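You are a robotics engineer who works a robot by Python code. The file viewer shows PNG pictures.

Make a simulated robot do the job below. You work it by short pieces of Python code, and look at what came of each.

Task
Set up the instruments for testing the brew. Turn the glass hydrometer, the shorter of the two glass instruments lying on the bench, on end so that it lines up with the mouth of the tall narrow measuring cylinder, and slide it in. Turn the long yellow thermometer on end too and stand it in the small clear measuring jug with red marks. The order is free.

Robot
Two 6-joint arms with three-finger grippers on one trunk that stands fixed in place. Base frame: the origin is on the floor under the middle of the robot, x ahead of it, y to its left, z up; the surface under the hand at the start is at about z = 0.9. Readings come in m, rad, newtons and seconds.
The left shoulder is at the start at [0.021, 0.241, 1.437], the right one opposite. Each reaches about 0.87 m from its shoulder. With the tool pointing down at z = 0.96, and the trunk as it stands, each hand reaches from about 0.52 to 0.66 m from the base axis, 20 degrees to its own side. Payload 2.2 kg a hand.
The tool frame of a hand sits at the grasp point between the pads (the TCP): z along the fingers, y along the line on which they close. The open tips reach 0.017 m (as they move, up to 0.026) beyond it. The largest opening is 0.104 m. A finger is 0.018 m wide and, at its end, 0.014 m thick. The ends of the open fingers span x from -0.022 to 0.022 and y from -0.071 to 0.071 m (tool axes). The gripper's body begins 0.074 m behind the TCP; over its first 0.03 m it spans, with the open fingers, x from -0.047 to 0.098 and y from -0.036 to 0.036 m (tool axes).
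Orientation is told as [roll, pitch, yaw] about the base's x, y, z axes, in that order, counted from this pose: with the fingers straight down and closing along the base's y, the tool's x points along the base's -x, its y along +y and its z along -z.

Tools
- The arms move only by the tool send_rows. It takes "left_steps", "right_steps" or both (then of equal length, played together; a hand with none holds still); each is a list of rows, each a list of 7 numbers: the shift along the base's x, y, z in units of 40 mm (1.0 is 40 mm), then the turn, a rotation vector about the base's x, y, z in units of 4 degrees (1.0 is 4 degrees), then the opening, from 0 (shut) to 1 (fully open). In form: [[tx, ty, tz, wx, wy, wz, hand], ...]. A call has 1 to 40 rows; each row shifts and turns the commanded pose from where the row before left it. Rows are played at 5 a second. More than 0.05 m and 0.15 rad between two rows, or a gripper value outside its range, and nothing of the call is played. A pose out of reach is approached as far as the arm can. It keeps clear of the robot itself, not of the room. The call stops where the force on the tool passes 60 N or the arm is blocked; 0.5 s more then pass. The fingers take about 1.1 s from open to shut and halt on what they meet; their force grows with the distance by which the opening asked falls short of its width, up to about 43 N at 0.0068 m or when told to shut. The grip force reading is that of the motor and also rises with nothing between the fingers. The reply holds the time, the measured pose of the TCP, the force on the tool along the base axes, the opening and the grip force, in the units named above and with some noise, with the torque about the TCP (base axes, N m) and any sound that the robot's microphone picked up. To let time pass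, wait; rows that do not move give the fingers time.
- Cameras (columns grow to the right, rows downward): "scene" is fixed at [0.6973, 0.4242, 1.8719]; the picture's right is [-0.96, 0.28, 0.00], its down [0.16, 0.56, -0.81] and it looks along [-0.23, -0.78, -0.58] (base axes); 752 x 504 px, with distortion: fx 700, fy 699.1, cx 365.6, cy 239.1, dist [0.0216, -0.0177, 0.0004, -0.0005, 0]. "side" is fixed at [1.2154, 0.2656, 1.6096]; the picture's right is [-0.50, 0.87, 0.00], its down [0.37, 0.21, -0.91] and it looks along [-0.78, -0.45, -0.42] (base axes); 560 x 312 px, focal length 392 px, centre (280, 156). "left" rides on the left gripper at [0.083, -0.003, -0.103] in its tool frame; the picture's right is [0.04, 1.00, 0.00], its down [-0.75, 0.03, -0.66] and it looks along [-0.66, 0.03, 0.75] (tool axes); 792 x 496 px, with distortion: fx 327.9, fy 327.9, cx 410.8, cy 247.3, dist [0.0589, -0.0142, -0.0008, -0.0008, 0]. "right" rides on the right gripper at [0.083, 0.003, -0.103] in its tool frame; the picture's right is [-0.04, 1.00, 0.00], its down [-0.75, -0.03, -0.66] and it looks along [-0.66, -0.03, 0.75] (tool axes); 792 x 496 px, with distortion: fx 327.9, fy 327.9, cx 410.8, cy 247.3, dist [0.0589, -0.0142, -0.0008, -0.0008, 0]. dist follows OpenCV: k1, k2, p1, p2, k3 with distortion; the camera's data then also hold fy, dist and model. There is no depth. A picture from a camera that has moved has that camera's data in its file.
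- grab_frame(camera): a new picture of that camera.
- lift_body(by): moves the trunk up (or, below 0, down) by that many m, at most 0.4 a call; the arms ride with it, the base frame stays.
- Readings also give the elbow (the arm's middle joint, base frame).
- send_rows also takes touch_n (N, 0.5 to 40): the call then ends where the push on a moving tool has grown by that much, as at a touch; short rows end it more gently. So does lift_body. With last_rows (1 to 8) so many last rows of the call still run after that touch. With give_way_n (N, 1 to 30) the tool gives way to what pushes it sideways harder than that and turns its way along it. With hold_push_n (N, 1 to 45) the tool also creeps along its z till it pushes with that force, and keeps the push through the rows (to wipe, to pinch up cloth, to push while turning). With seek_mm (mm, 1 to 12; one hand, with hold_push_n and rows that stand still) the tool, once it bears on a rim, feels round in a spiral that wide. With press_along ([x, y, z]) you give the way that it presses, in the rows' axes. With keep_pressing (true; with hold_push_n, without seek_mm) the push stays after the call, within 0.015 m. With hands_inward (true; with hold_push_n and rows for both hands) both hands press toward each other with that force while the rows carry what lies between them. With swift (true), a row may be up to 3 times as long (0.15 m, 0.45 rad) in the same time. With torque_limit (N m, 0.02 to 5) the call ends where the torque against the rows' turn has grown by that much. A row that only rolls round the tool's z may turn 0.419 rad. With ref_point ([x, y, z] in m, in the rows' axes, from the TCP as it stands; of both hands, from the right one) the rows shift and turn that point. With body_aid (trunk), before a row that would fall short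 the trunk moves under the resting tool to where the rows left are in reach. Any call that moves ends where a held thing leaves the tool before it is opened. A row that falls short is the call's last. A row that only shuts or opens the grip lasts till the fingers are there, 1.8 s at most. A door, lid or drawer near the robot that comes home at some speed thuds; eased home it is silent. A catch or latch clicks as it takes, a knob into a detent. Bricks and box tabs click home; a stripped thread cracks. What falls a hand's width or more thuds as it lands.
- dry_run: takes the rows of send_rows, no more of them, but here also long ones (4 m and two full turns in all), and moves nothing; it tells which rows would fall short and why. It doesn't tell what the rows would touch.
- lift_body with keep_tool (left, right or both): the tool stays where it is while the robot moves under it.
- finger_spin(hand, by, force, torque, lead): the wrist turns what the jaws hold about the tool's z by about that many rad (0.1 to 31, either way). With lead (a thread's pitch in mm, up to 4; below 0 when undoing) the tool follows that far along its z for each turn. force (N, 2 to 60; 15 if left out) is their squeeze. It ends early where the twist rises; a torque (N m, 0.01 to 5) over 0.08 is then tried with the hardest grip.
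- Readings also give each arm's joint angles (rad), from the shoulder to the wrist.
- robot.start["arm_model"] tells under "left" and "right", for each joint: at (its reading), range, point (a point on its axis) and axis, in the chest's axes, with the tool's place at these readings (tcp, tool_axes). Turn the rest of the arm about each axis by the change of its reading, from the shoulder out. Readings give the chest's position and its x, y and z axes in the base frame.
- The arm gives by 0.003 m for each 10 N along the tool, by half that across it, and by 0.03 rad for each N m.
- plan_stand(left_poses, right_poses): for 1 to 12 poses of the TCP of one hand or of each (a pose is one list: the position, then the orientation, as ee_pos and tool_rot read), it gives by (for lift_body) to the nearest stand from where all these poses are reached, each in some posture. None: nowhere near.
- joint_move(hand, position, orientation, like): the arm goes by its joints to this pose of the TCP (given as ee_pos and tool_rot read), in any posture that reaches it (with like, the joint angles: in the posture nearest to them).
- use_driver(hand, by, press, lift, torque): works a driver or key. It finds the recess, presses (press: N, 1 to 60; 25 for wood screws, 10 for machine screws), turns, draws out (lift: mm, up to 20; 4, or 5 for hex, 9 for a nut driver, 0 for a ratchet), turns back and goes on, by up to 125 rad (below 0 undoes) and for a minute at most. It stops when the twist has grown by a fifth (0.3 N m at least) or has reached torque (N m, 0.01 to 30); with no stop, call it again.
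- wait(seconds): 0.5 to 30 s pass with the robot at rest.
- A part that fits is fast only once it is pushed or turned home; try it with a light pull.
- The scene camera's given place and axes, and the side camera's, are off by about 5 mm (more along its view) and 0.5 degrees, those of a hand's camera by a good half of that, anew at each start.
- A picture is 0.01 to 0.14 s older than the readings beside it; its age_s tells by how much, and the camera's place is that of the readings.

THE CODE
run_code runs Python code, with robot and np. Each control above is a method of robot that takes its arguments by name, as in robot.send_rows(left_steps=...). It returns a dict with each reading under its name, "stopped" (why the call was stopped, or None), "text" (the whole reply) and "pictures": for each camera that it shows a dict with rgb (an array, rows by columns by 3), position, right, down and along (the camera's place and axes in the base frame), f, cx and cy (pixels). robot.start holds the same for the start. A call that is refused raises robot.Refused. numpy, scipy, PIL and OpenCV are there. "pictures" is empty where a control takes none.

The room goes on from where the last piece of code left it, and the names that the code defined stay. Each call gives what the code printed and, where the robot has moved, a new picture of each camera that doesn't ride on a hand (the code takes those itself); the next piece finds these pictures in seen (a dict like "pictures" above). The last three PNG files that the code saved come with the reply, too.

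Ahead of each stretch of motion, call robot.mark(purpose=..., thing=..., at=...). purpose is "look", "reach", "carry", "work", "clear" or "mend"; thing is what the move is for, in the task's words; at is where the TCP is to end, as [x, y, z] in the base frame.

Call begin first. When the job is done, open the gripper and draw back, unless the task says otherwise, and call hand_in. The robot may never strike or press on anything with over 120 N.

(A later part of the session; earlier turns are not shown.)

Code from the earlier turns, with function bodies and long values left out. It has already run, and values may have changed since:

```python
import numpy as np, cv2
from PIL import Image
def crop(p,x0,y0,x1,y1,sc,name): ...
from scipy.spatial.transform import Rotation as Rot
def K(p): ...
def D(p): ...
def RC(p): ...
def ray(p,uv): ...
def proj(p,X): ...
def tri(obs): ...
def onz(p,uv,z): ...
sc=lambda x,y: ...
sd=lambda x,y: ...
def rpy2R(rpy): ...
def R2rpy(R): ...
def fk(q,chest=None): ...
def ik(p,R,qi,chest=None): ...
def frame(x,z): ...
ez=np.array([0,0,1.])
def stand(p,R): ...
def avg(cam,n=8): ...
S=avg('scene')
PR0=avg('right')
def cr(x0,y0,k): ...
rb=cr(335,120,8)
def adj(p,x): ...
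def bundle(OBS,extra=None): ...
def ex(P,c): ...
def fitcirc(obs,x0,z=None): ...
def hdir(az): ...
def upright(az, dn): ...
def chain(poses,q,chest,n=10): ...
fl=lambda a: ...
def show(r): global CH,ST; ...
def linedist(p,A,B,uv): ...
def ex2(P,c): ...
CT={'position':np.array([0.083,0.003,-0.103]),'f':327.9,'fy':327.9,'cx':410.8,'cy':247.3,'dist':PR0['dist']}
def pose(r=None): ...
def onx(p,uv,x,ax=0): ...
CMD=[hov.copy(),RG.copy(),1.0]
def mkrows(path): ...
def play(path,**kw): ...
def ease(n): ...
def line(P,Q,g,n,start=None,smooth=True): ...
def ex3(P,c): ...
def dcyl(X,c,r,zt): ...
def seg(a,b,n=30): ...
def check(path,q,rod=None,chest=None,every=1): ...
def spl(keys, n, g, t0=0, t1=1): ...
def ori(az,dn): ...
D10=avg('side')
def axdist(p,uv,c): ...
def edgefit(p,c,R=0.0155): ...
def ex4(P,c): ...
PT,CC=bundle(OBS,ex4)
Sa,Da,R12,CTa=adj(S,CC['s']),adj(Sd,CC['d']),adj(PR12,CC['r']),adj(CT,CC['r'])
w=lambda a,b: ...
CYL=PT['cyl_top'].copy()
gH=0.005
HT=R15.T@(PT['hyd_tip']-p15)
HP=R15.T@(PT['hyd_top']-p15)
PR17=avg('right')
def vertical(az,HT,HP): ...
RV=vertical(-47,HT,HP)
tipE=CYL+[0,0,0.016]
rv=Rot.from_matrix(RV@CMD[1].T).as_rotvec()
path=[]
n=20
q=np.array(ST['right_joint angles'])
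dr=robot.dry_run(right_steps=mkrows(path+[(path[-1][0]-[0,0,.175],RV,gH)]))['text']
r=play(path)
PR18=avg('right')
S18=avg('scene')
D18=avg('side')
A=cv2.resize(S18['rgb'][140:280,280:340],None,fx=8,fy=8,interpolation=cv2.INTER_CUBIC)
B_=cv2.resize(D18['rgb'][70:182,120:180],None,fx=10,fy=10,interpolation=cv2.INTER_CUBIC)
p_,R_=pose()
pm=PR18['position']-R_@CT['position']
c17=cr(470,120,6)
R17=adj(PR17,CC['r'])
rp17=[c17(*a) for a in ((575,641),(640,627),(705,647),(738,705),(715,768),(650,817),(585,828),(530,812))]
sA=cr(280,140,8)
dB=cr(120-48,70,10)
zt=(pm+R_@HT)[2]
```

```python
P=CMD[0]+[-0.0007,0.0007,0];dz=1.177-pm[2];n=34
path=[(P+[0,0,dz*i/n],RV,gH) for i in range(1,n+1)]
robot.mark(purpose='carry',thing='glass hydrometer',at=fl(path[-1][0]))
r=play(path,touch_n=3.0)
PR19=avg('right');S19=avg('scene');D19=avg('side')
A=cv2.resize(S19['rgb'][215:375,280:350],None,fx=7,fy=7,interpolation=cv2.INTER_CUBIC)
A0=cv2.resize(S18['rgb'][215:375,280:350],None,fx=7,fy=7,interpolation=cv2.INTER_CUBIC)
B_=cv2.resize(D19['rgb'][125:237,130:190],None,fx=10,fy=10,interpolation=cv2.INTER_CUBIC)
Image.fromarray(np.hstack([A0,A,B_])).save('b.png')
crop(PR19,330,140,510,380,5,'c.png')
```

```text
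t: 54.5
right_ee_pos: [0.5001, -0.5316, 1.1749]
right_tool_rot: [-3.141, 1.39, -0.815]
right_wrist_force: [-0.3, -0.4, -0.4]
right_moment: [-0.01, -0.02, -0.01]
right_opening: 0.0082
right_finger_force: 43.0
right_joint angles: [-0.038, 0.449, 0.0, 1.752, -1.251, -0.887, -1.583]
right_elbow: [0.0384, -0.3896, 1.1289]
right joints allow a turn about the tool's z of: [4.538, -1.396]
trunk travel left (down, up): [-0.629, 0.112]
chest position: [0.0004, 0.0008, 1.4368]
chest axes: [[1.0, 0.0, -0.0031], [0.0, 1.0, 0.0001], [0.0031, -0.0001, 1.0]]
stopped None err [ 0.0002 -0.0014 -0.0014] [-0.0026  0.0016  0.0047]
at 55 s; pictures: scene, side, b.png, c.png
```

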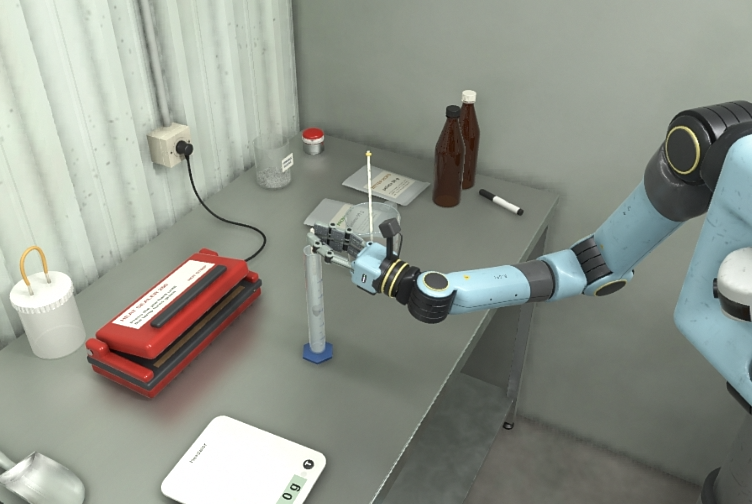

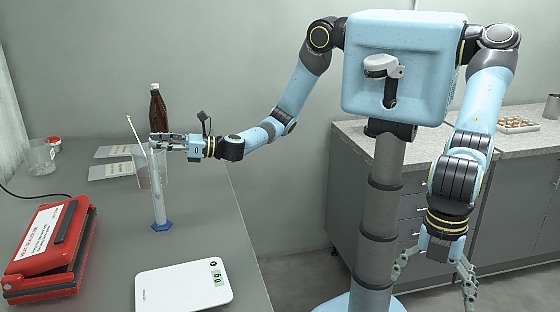

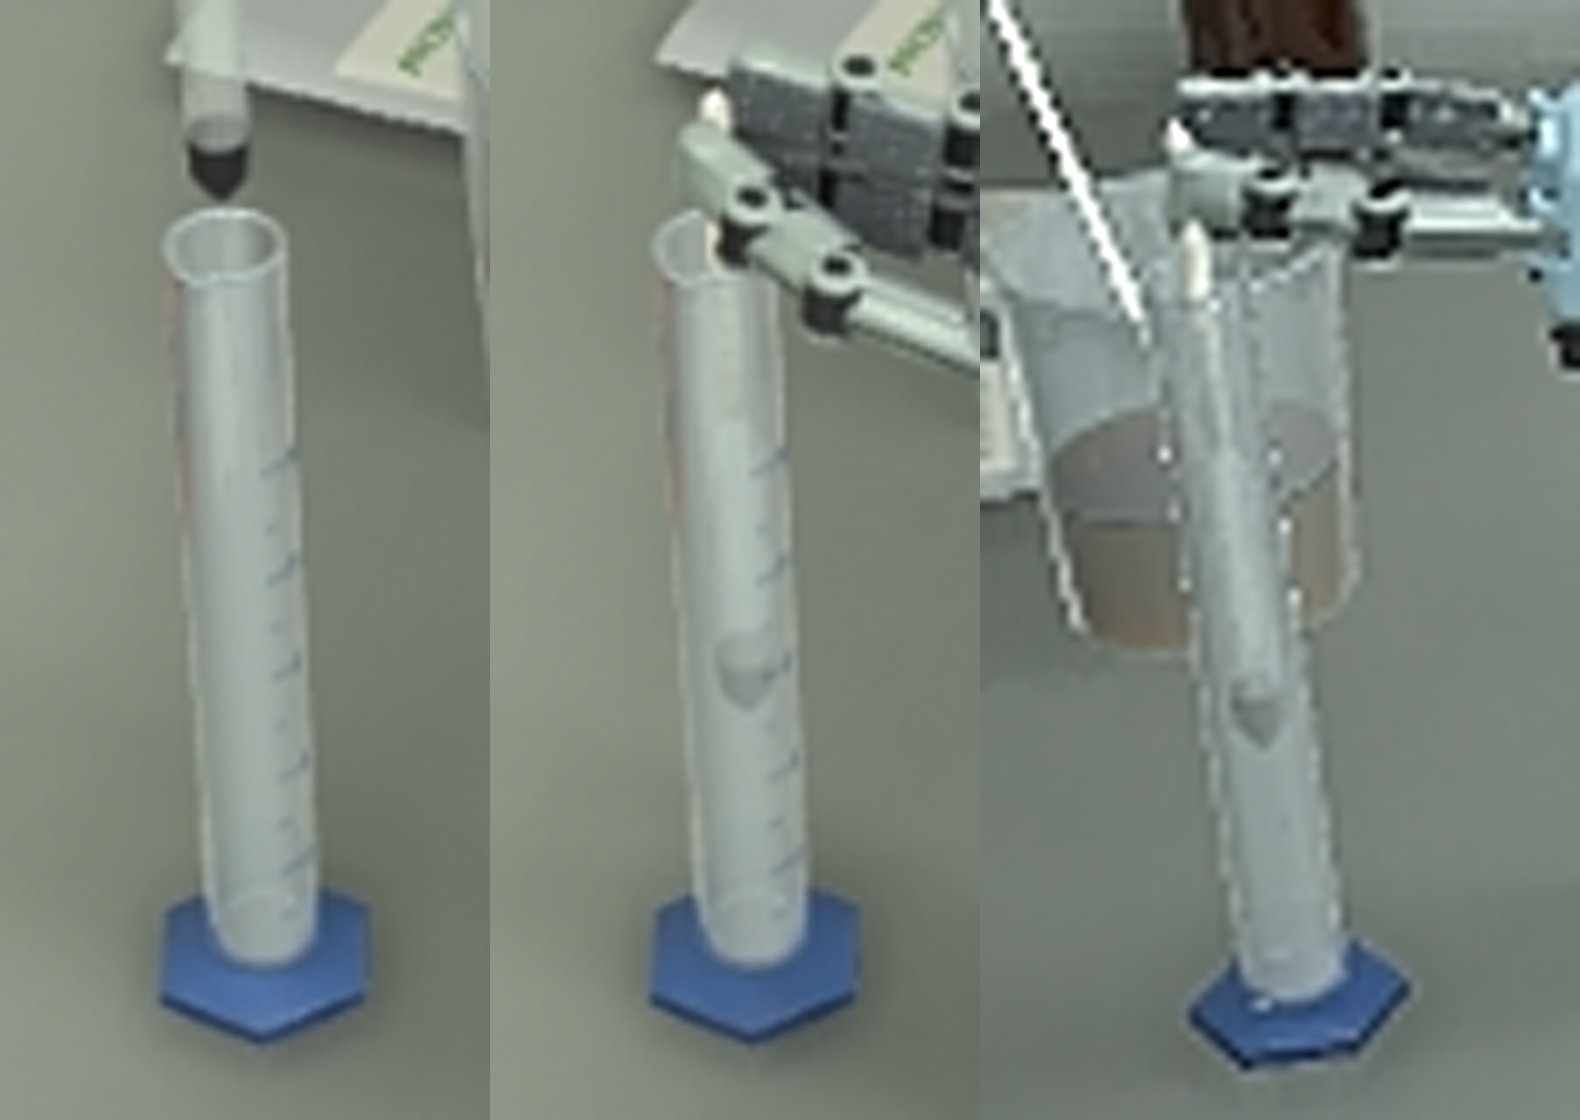

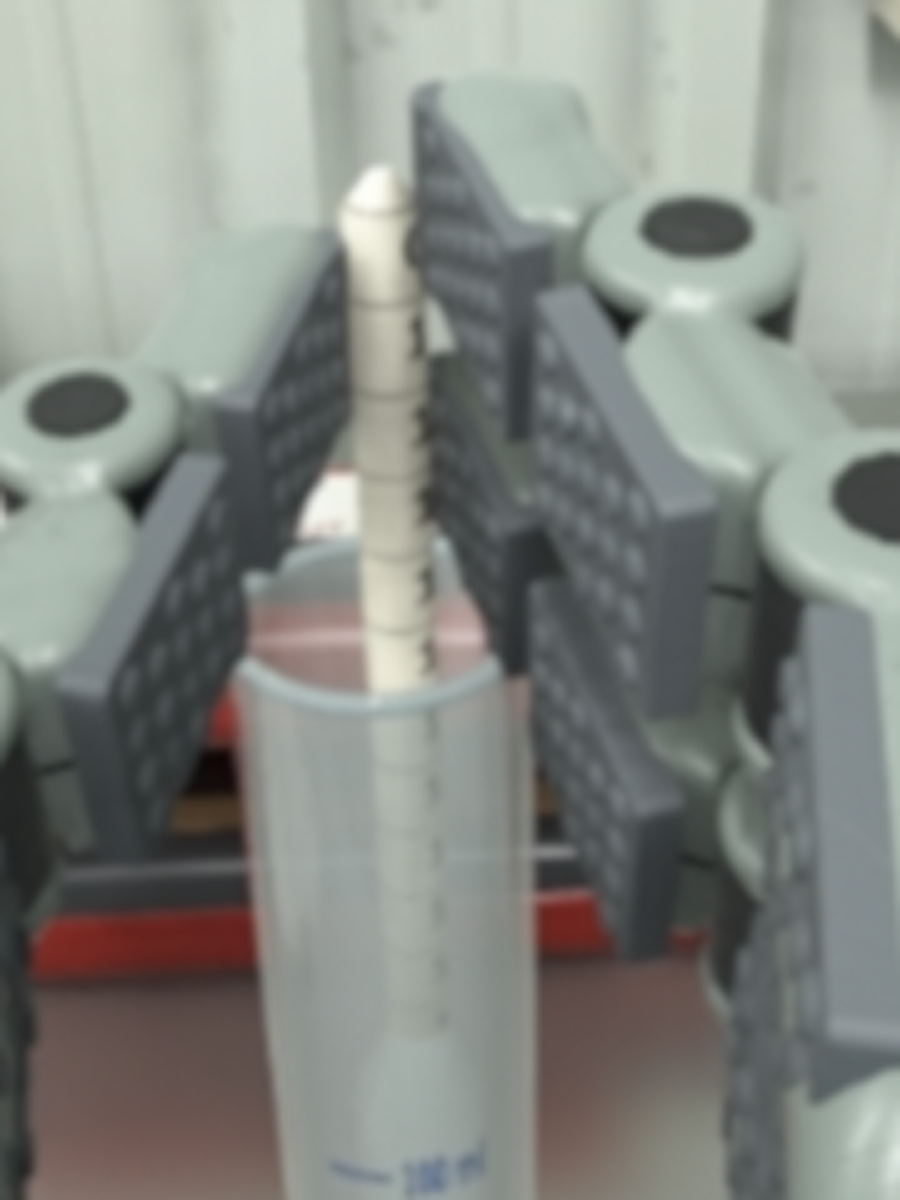

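```python
P=CMD[0].copy()
robot.mark(purpose='clear',thing='glass hydrometer',at=fl(P))
r=play([(P,RV,0.0795),(P,RV,0.0795)])
PR20=avg('right');S20=avg('scene');D20=avg('side')
A=cv2.resize(S20['rgb'][215:375,280:350],None,fx=7,fy=7,interpolation=cv2.INTER_CUBIC)
B_=cv2.resize(D20['rgb'][125:237,130:190],None,fx=10,fy=10,interpolation=cv2.INTER_CUBIC)
Image.fromarray(np.hstack([A0,A,B_])).save('b.png')
crop(PR20,330,140,510,380,5,'c.png')
```

```text
t: 55.5
right_ee_pos: [0.5002, -0.5314, 1.1749]
right_tool_rot: [-3.143, 1.392, -0.815]
right_wrist_force: [-0.8, -0.3, 0.4]
right_mean force: [-0.05, 0.22, -0.06]
right_moment: [-0.02, 0.04, -0.01]
right_opening: 0.0086
right_finger_force: 0.0
right_joint angles: [-0.037, 0.449, 0.0, 1.754, -1.25, -0.887, -1.587]
right_elbow: [0.0384, -0.3896, 1.1289]
right joints allow a turn about the tool's z of: [4.538, -1.396]
trunk travel left (down, up): [-0.629, 0.112]
chest position: [0.0007, -0.0003, 1.4369]
chest axes: [[1.0, 0.0, -0.003], [0.0, 1.0, 0.0001], [0.003, -0.0001, 1.0]]
stopped None err [ 0.0003 -0.0012 -0.0014] [-0.0013  0.0032  0.0067]
at 56 s; pictures: scene, side, b.png, c.png
```

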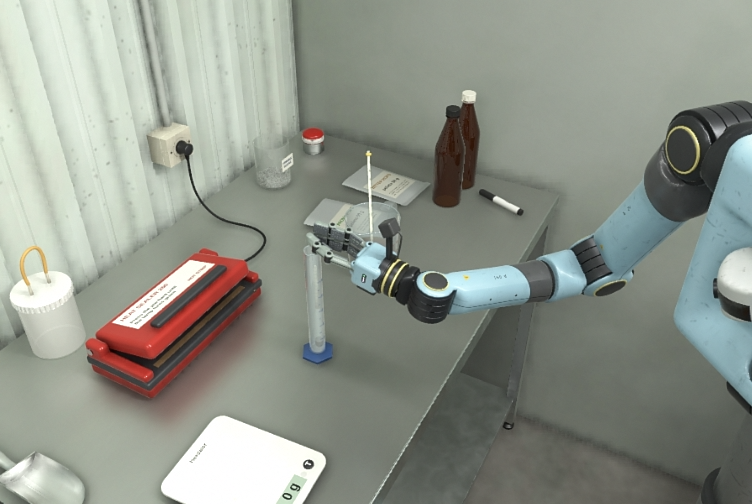

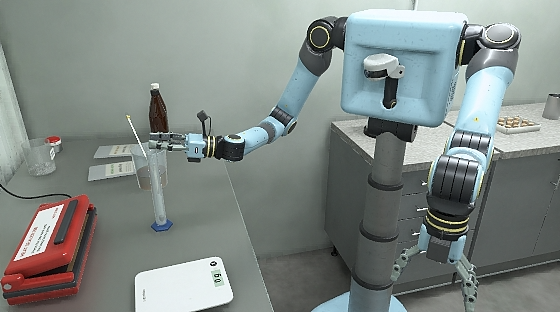

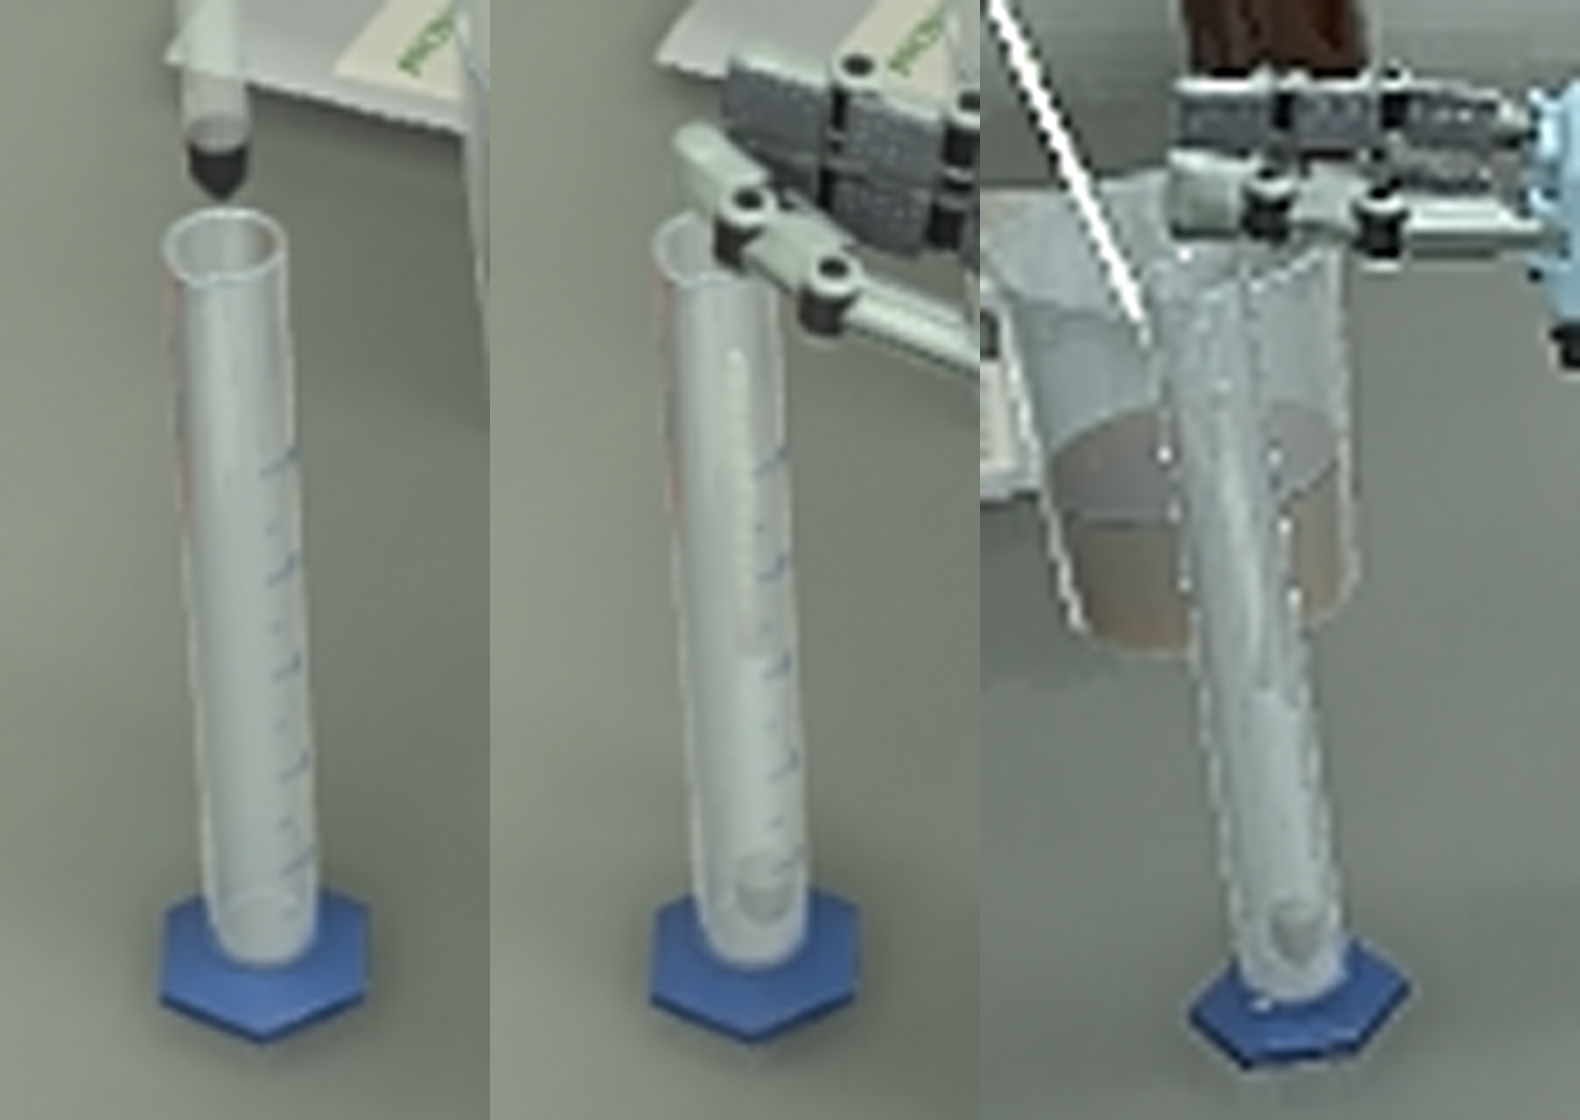

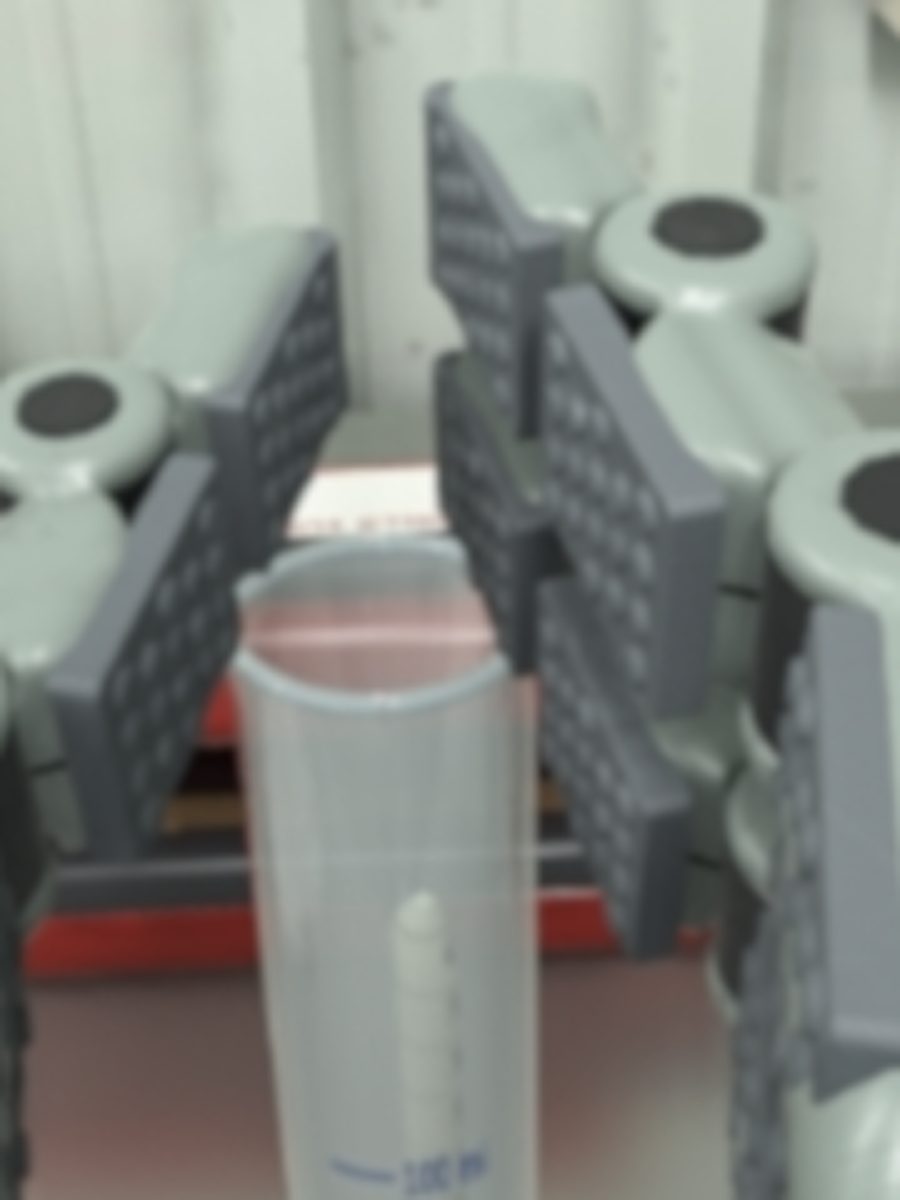

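```python
h=hdir(-47);path=[]
for t,g in zip(ease(8),(0.1,0.25,0.45,0.65,0.85,1,1,1)):
    path.append((P+ez*0.11*t-h*0.055*t**1.5,RV,g))
q=np.array(ST['right_joint angles']);check(path,q,every=3)
dr=robot.dry_run(right_steps=mkrows(path))['text'];print(dr)
if 'every row' in dr:
    robot.mark(purpose='clear',thing='glass hydrometer',at=fl(path[-1][0]))
    r=play(path)
    S21=avg('scene');D21=avg('side');PR21=avg('right')
    crop(S21,260,130,440,380,4,'a.png')
    Image.fromarray(np.hstack([cv2.resize(X['rgb'][100:240,105:195],None,fx=7,fy=7,interpolation=cv2.INTER_CUBIC) for X in (D10,D21)])).save('b.png')
    Image.fromarray(np.clip(np.abs(S21['rgb'].astype(int)-S['rgb'].astype(int))*4,0,255).astype(np.uint8)).save('c.png')
    print('collar',tri([(Sa,(368.3,154.2)),(Da,(127.6,116.5))]))
```

```text
0 P[ 0.5   -0.53   1.181] e0.000 dq0.01 q[-0.03  0.45  1.76 -1.24 -0.89 -1.6 ] st0.005/0.00 armcyl 0.043 elbz 1.13
 3 P[ 0.487 -0.516  1.231] e0.000 dq0.08 q[-0.05  0.5   1.94 -1.09 -0.98 -1.78] st0.022/0.00 armcyl 0.081 elbz 1.13
 6 P[ 0.465 -0.493  1.282] e0.000 dq0.05 q[-0.06  0.52  2.14 -0.98 -1.08 -1.95] st0.015/0.00 armcyl 0.137 elbz 1.14
 7 P[ 0.462 -0.49   1.286] e0.000 dq0.02 q[-0.06  0.52  2.15 -0.98 -1.09 -1.97] st0.006/0.00 armcyl 0.142 elbz 1.14
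every row is in reach
t: 57.7
right_ee_pos: [0.4619, -0.4909, 1.2857]
right_tool_rot: [-3.134, 1.392, -0.813]
right_wrist_force: [0.4, -0.1, -0.3]
right_moment: [0.01, -0.01, -0.01]
right_opening: 0.104
right_finger_force: 0.1
right_joint angles: [-0.07, 0.524, 0.0, 2.161, -0.97, -1.1, -1.969]
right_elbow: [0.0307, -0.4153, 1.1408]
right joints allow a turn about the tool's z of: [4.887, -1.047]
trunk travel left (down, up): [-0.629, 0.112]
chest position: [0.0007, -0.0003, 1.4369]
chest axes: [[1.0, 0.0, -0.003], [0.0, 1.0, 0.0001], [0.003, -0.0001, 1.0]]
stopped None err [-0.0005 -0.0009 -0.0006] [-0.0002  0.0021 -0.0002]
collar (array([ 0.3175, -0.8743,  1.1351]), [array([0.1, 0.3]), array([-0.1, -0.1])])
at 58 s; pictures: scene, side, a.png, b.png, c.png
```

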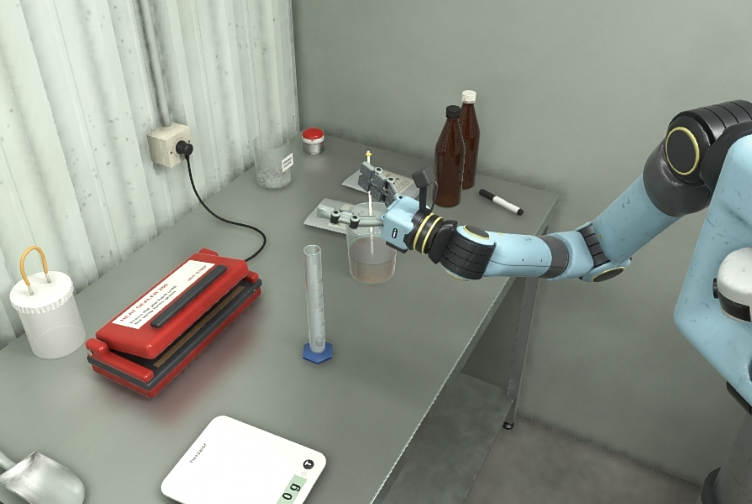

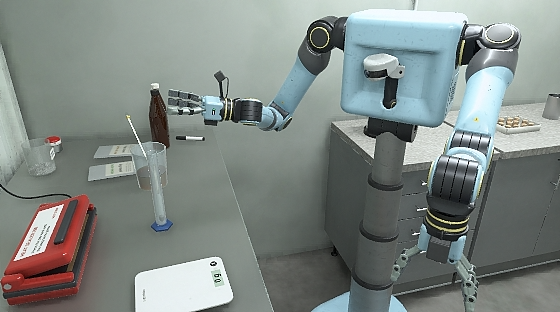

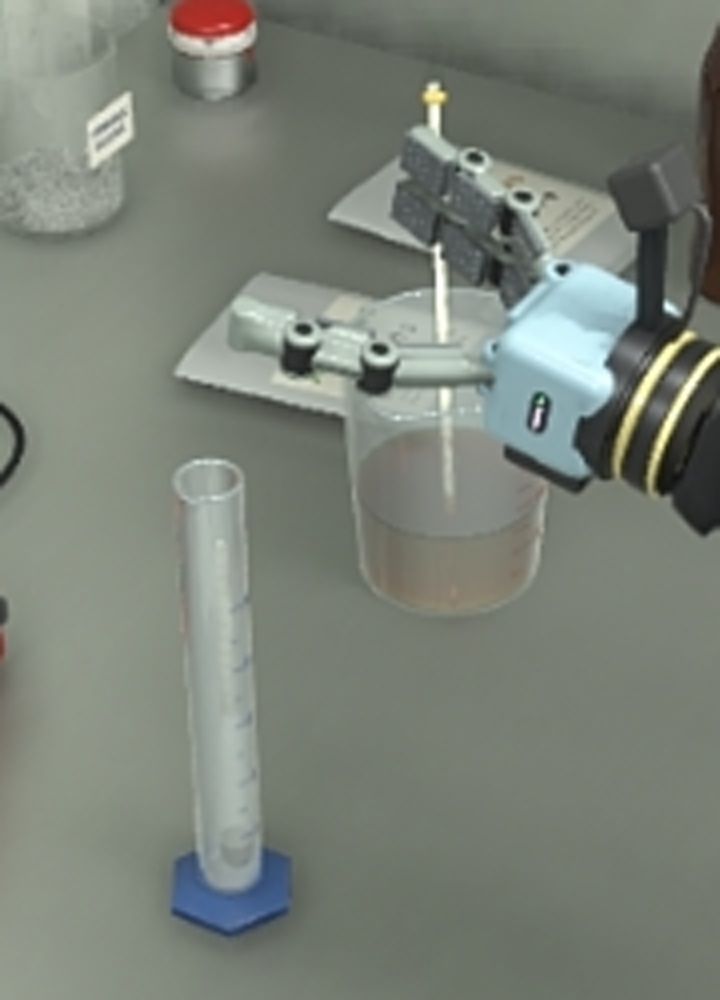

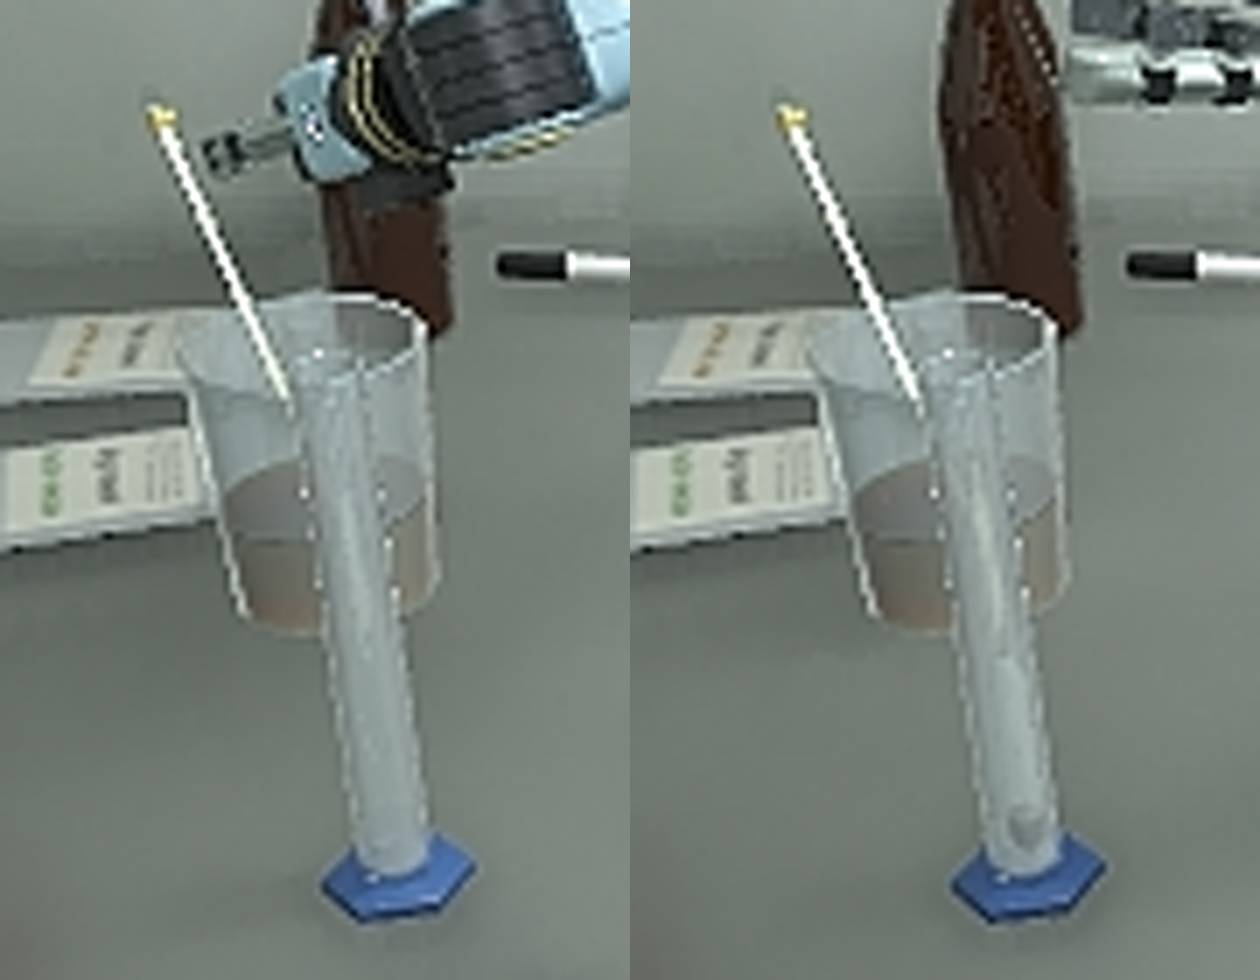

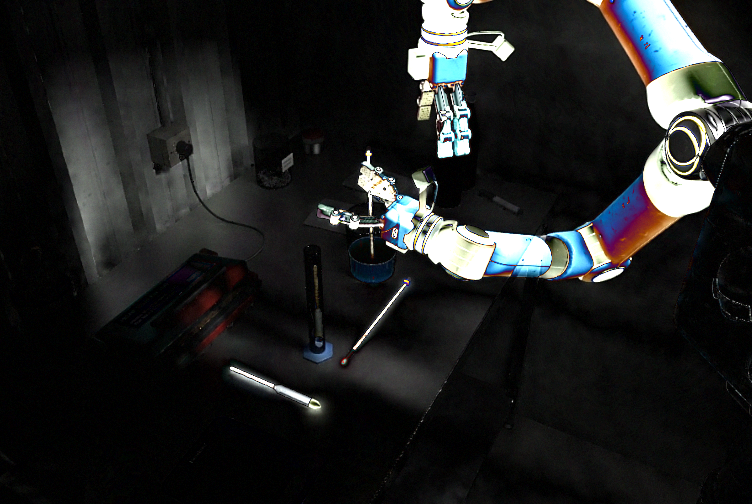

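Request:
hand_in()

```text
Handed in.
```

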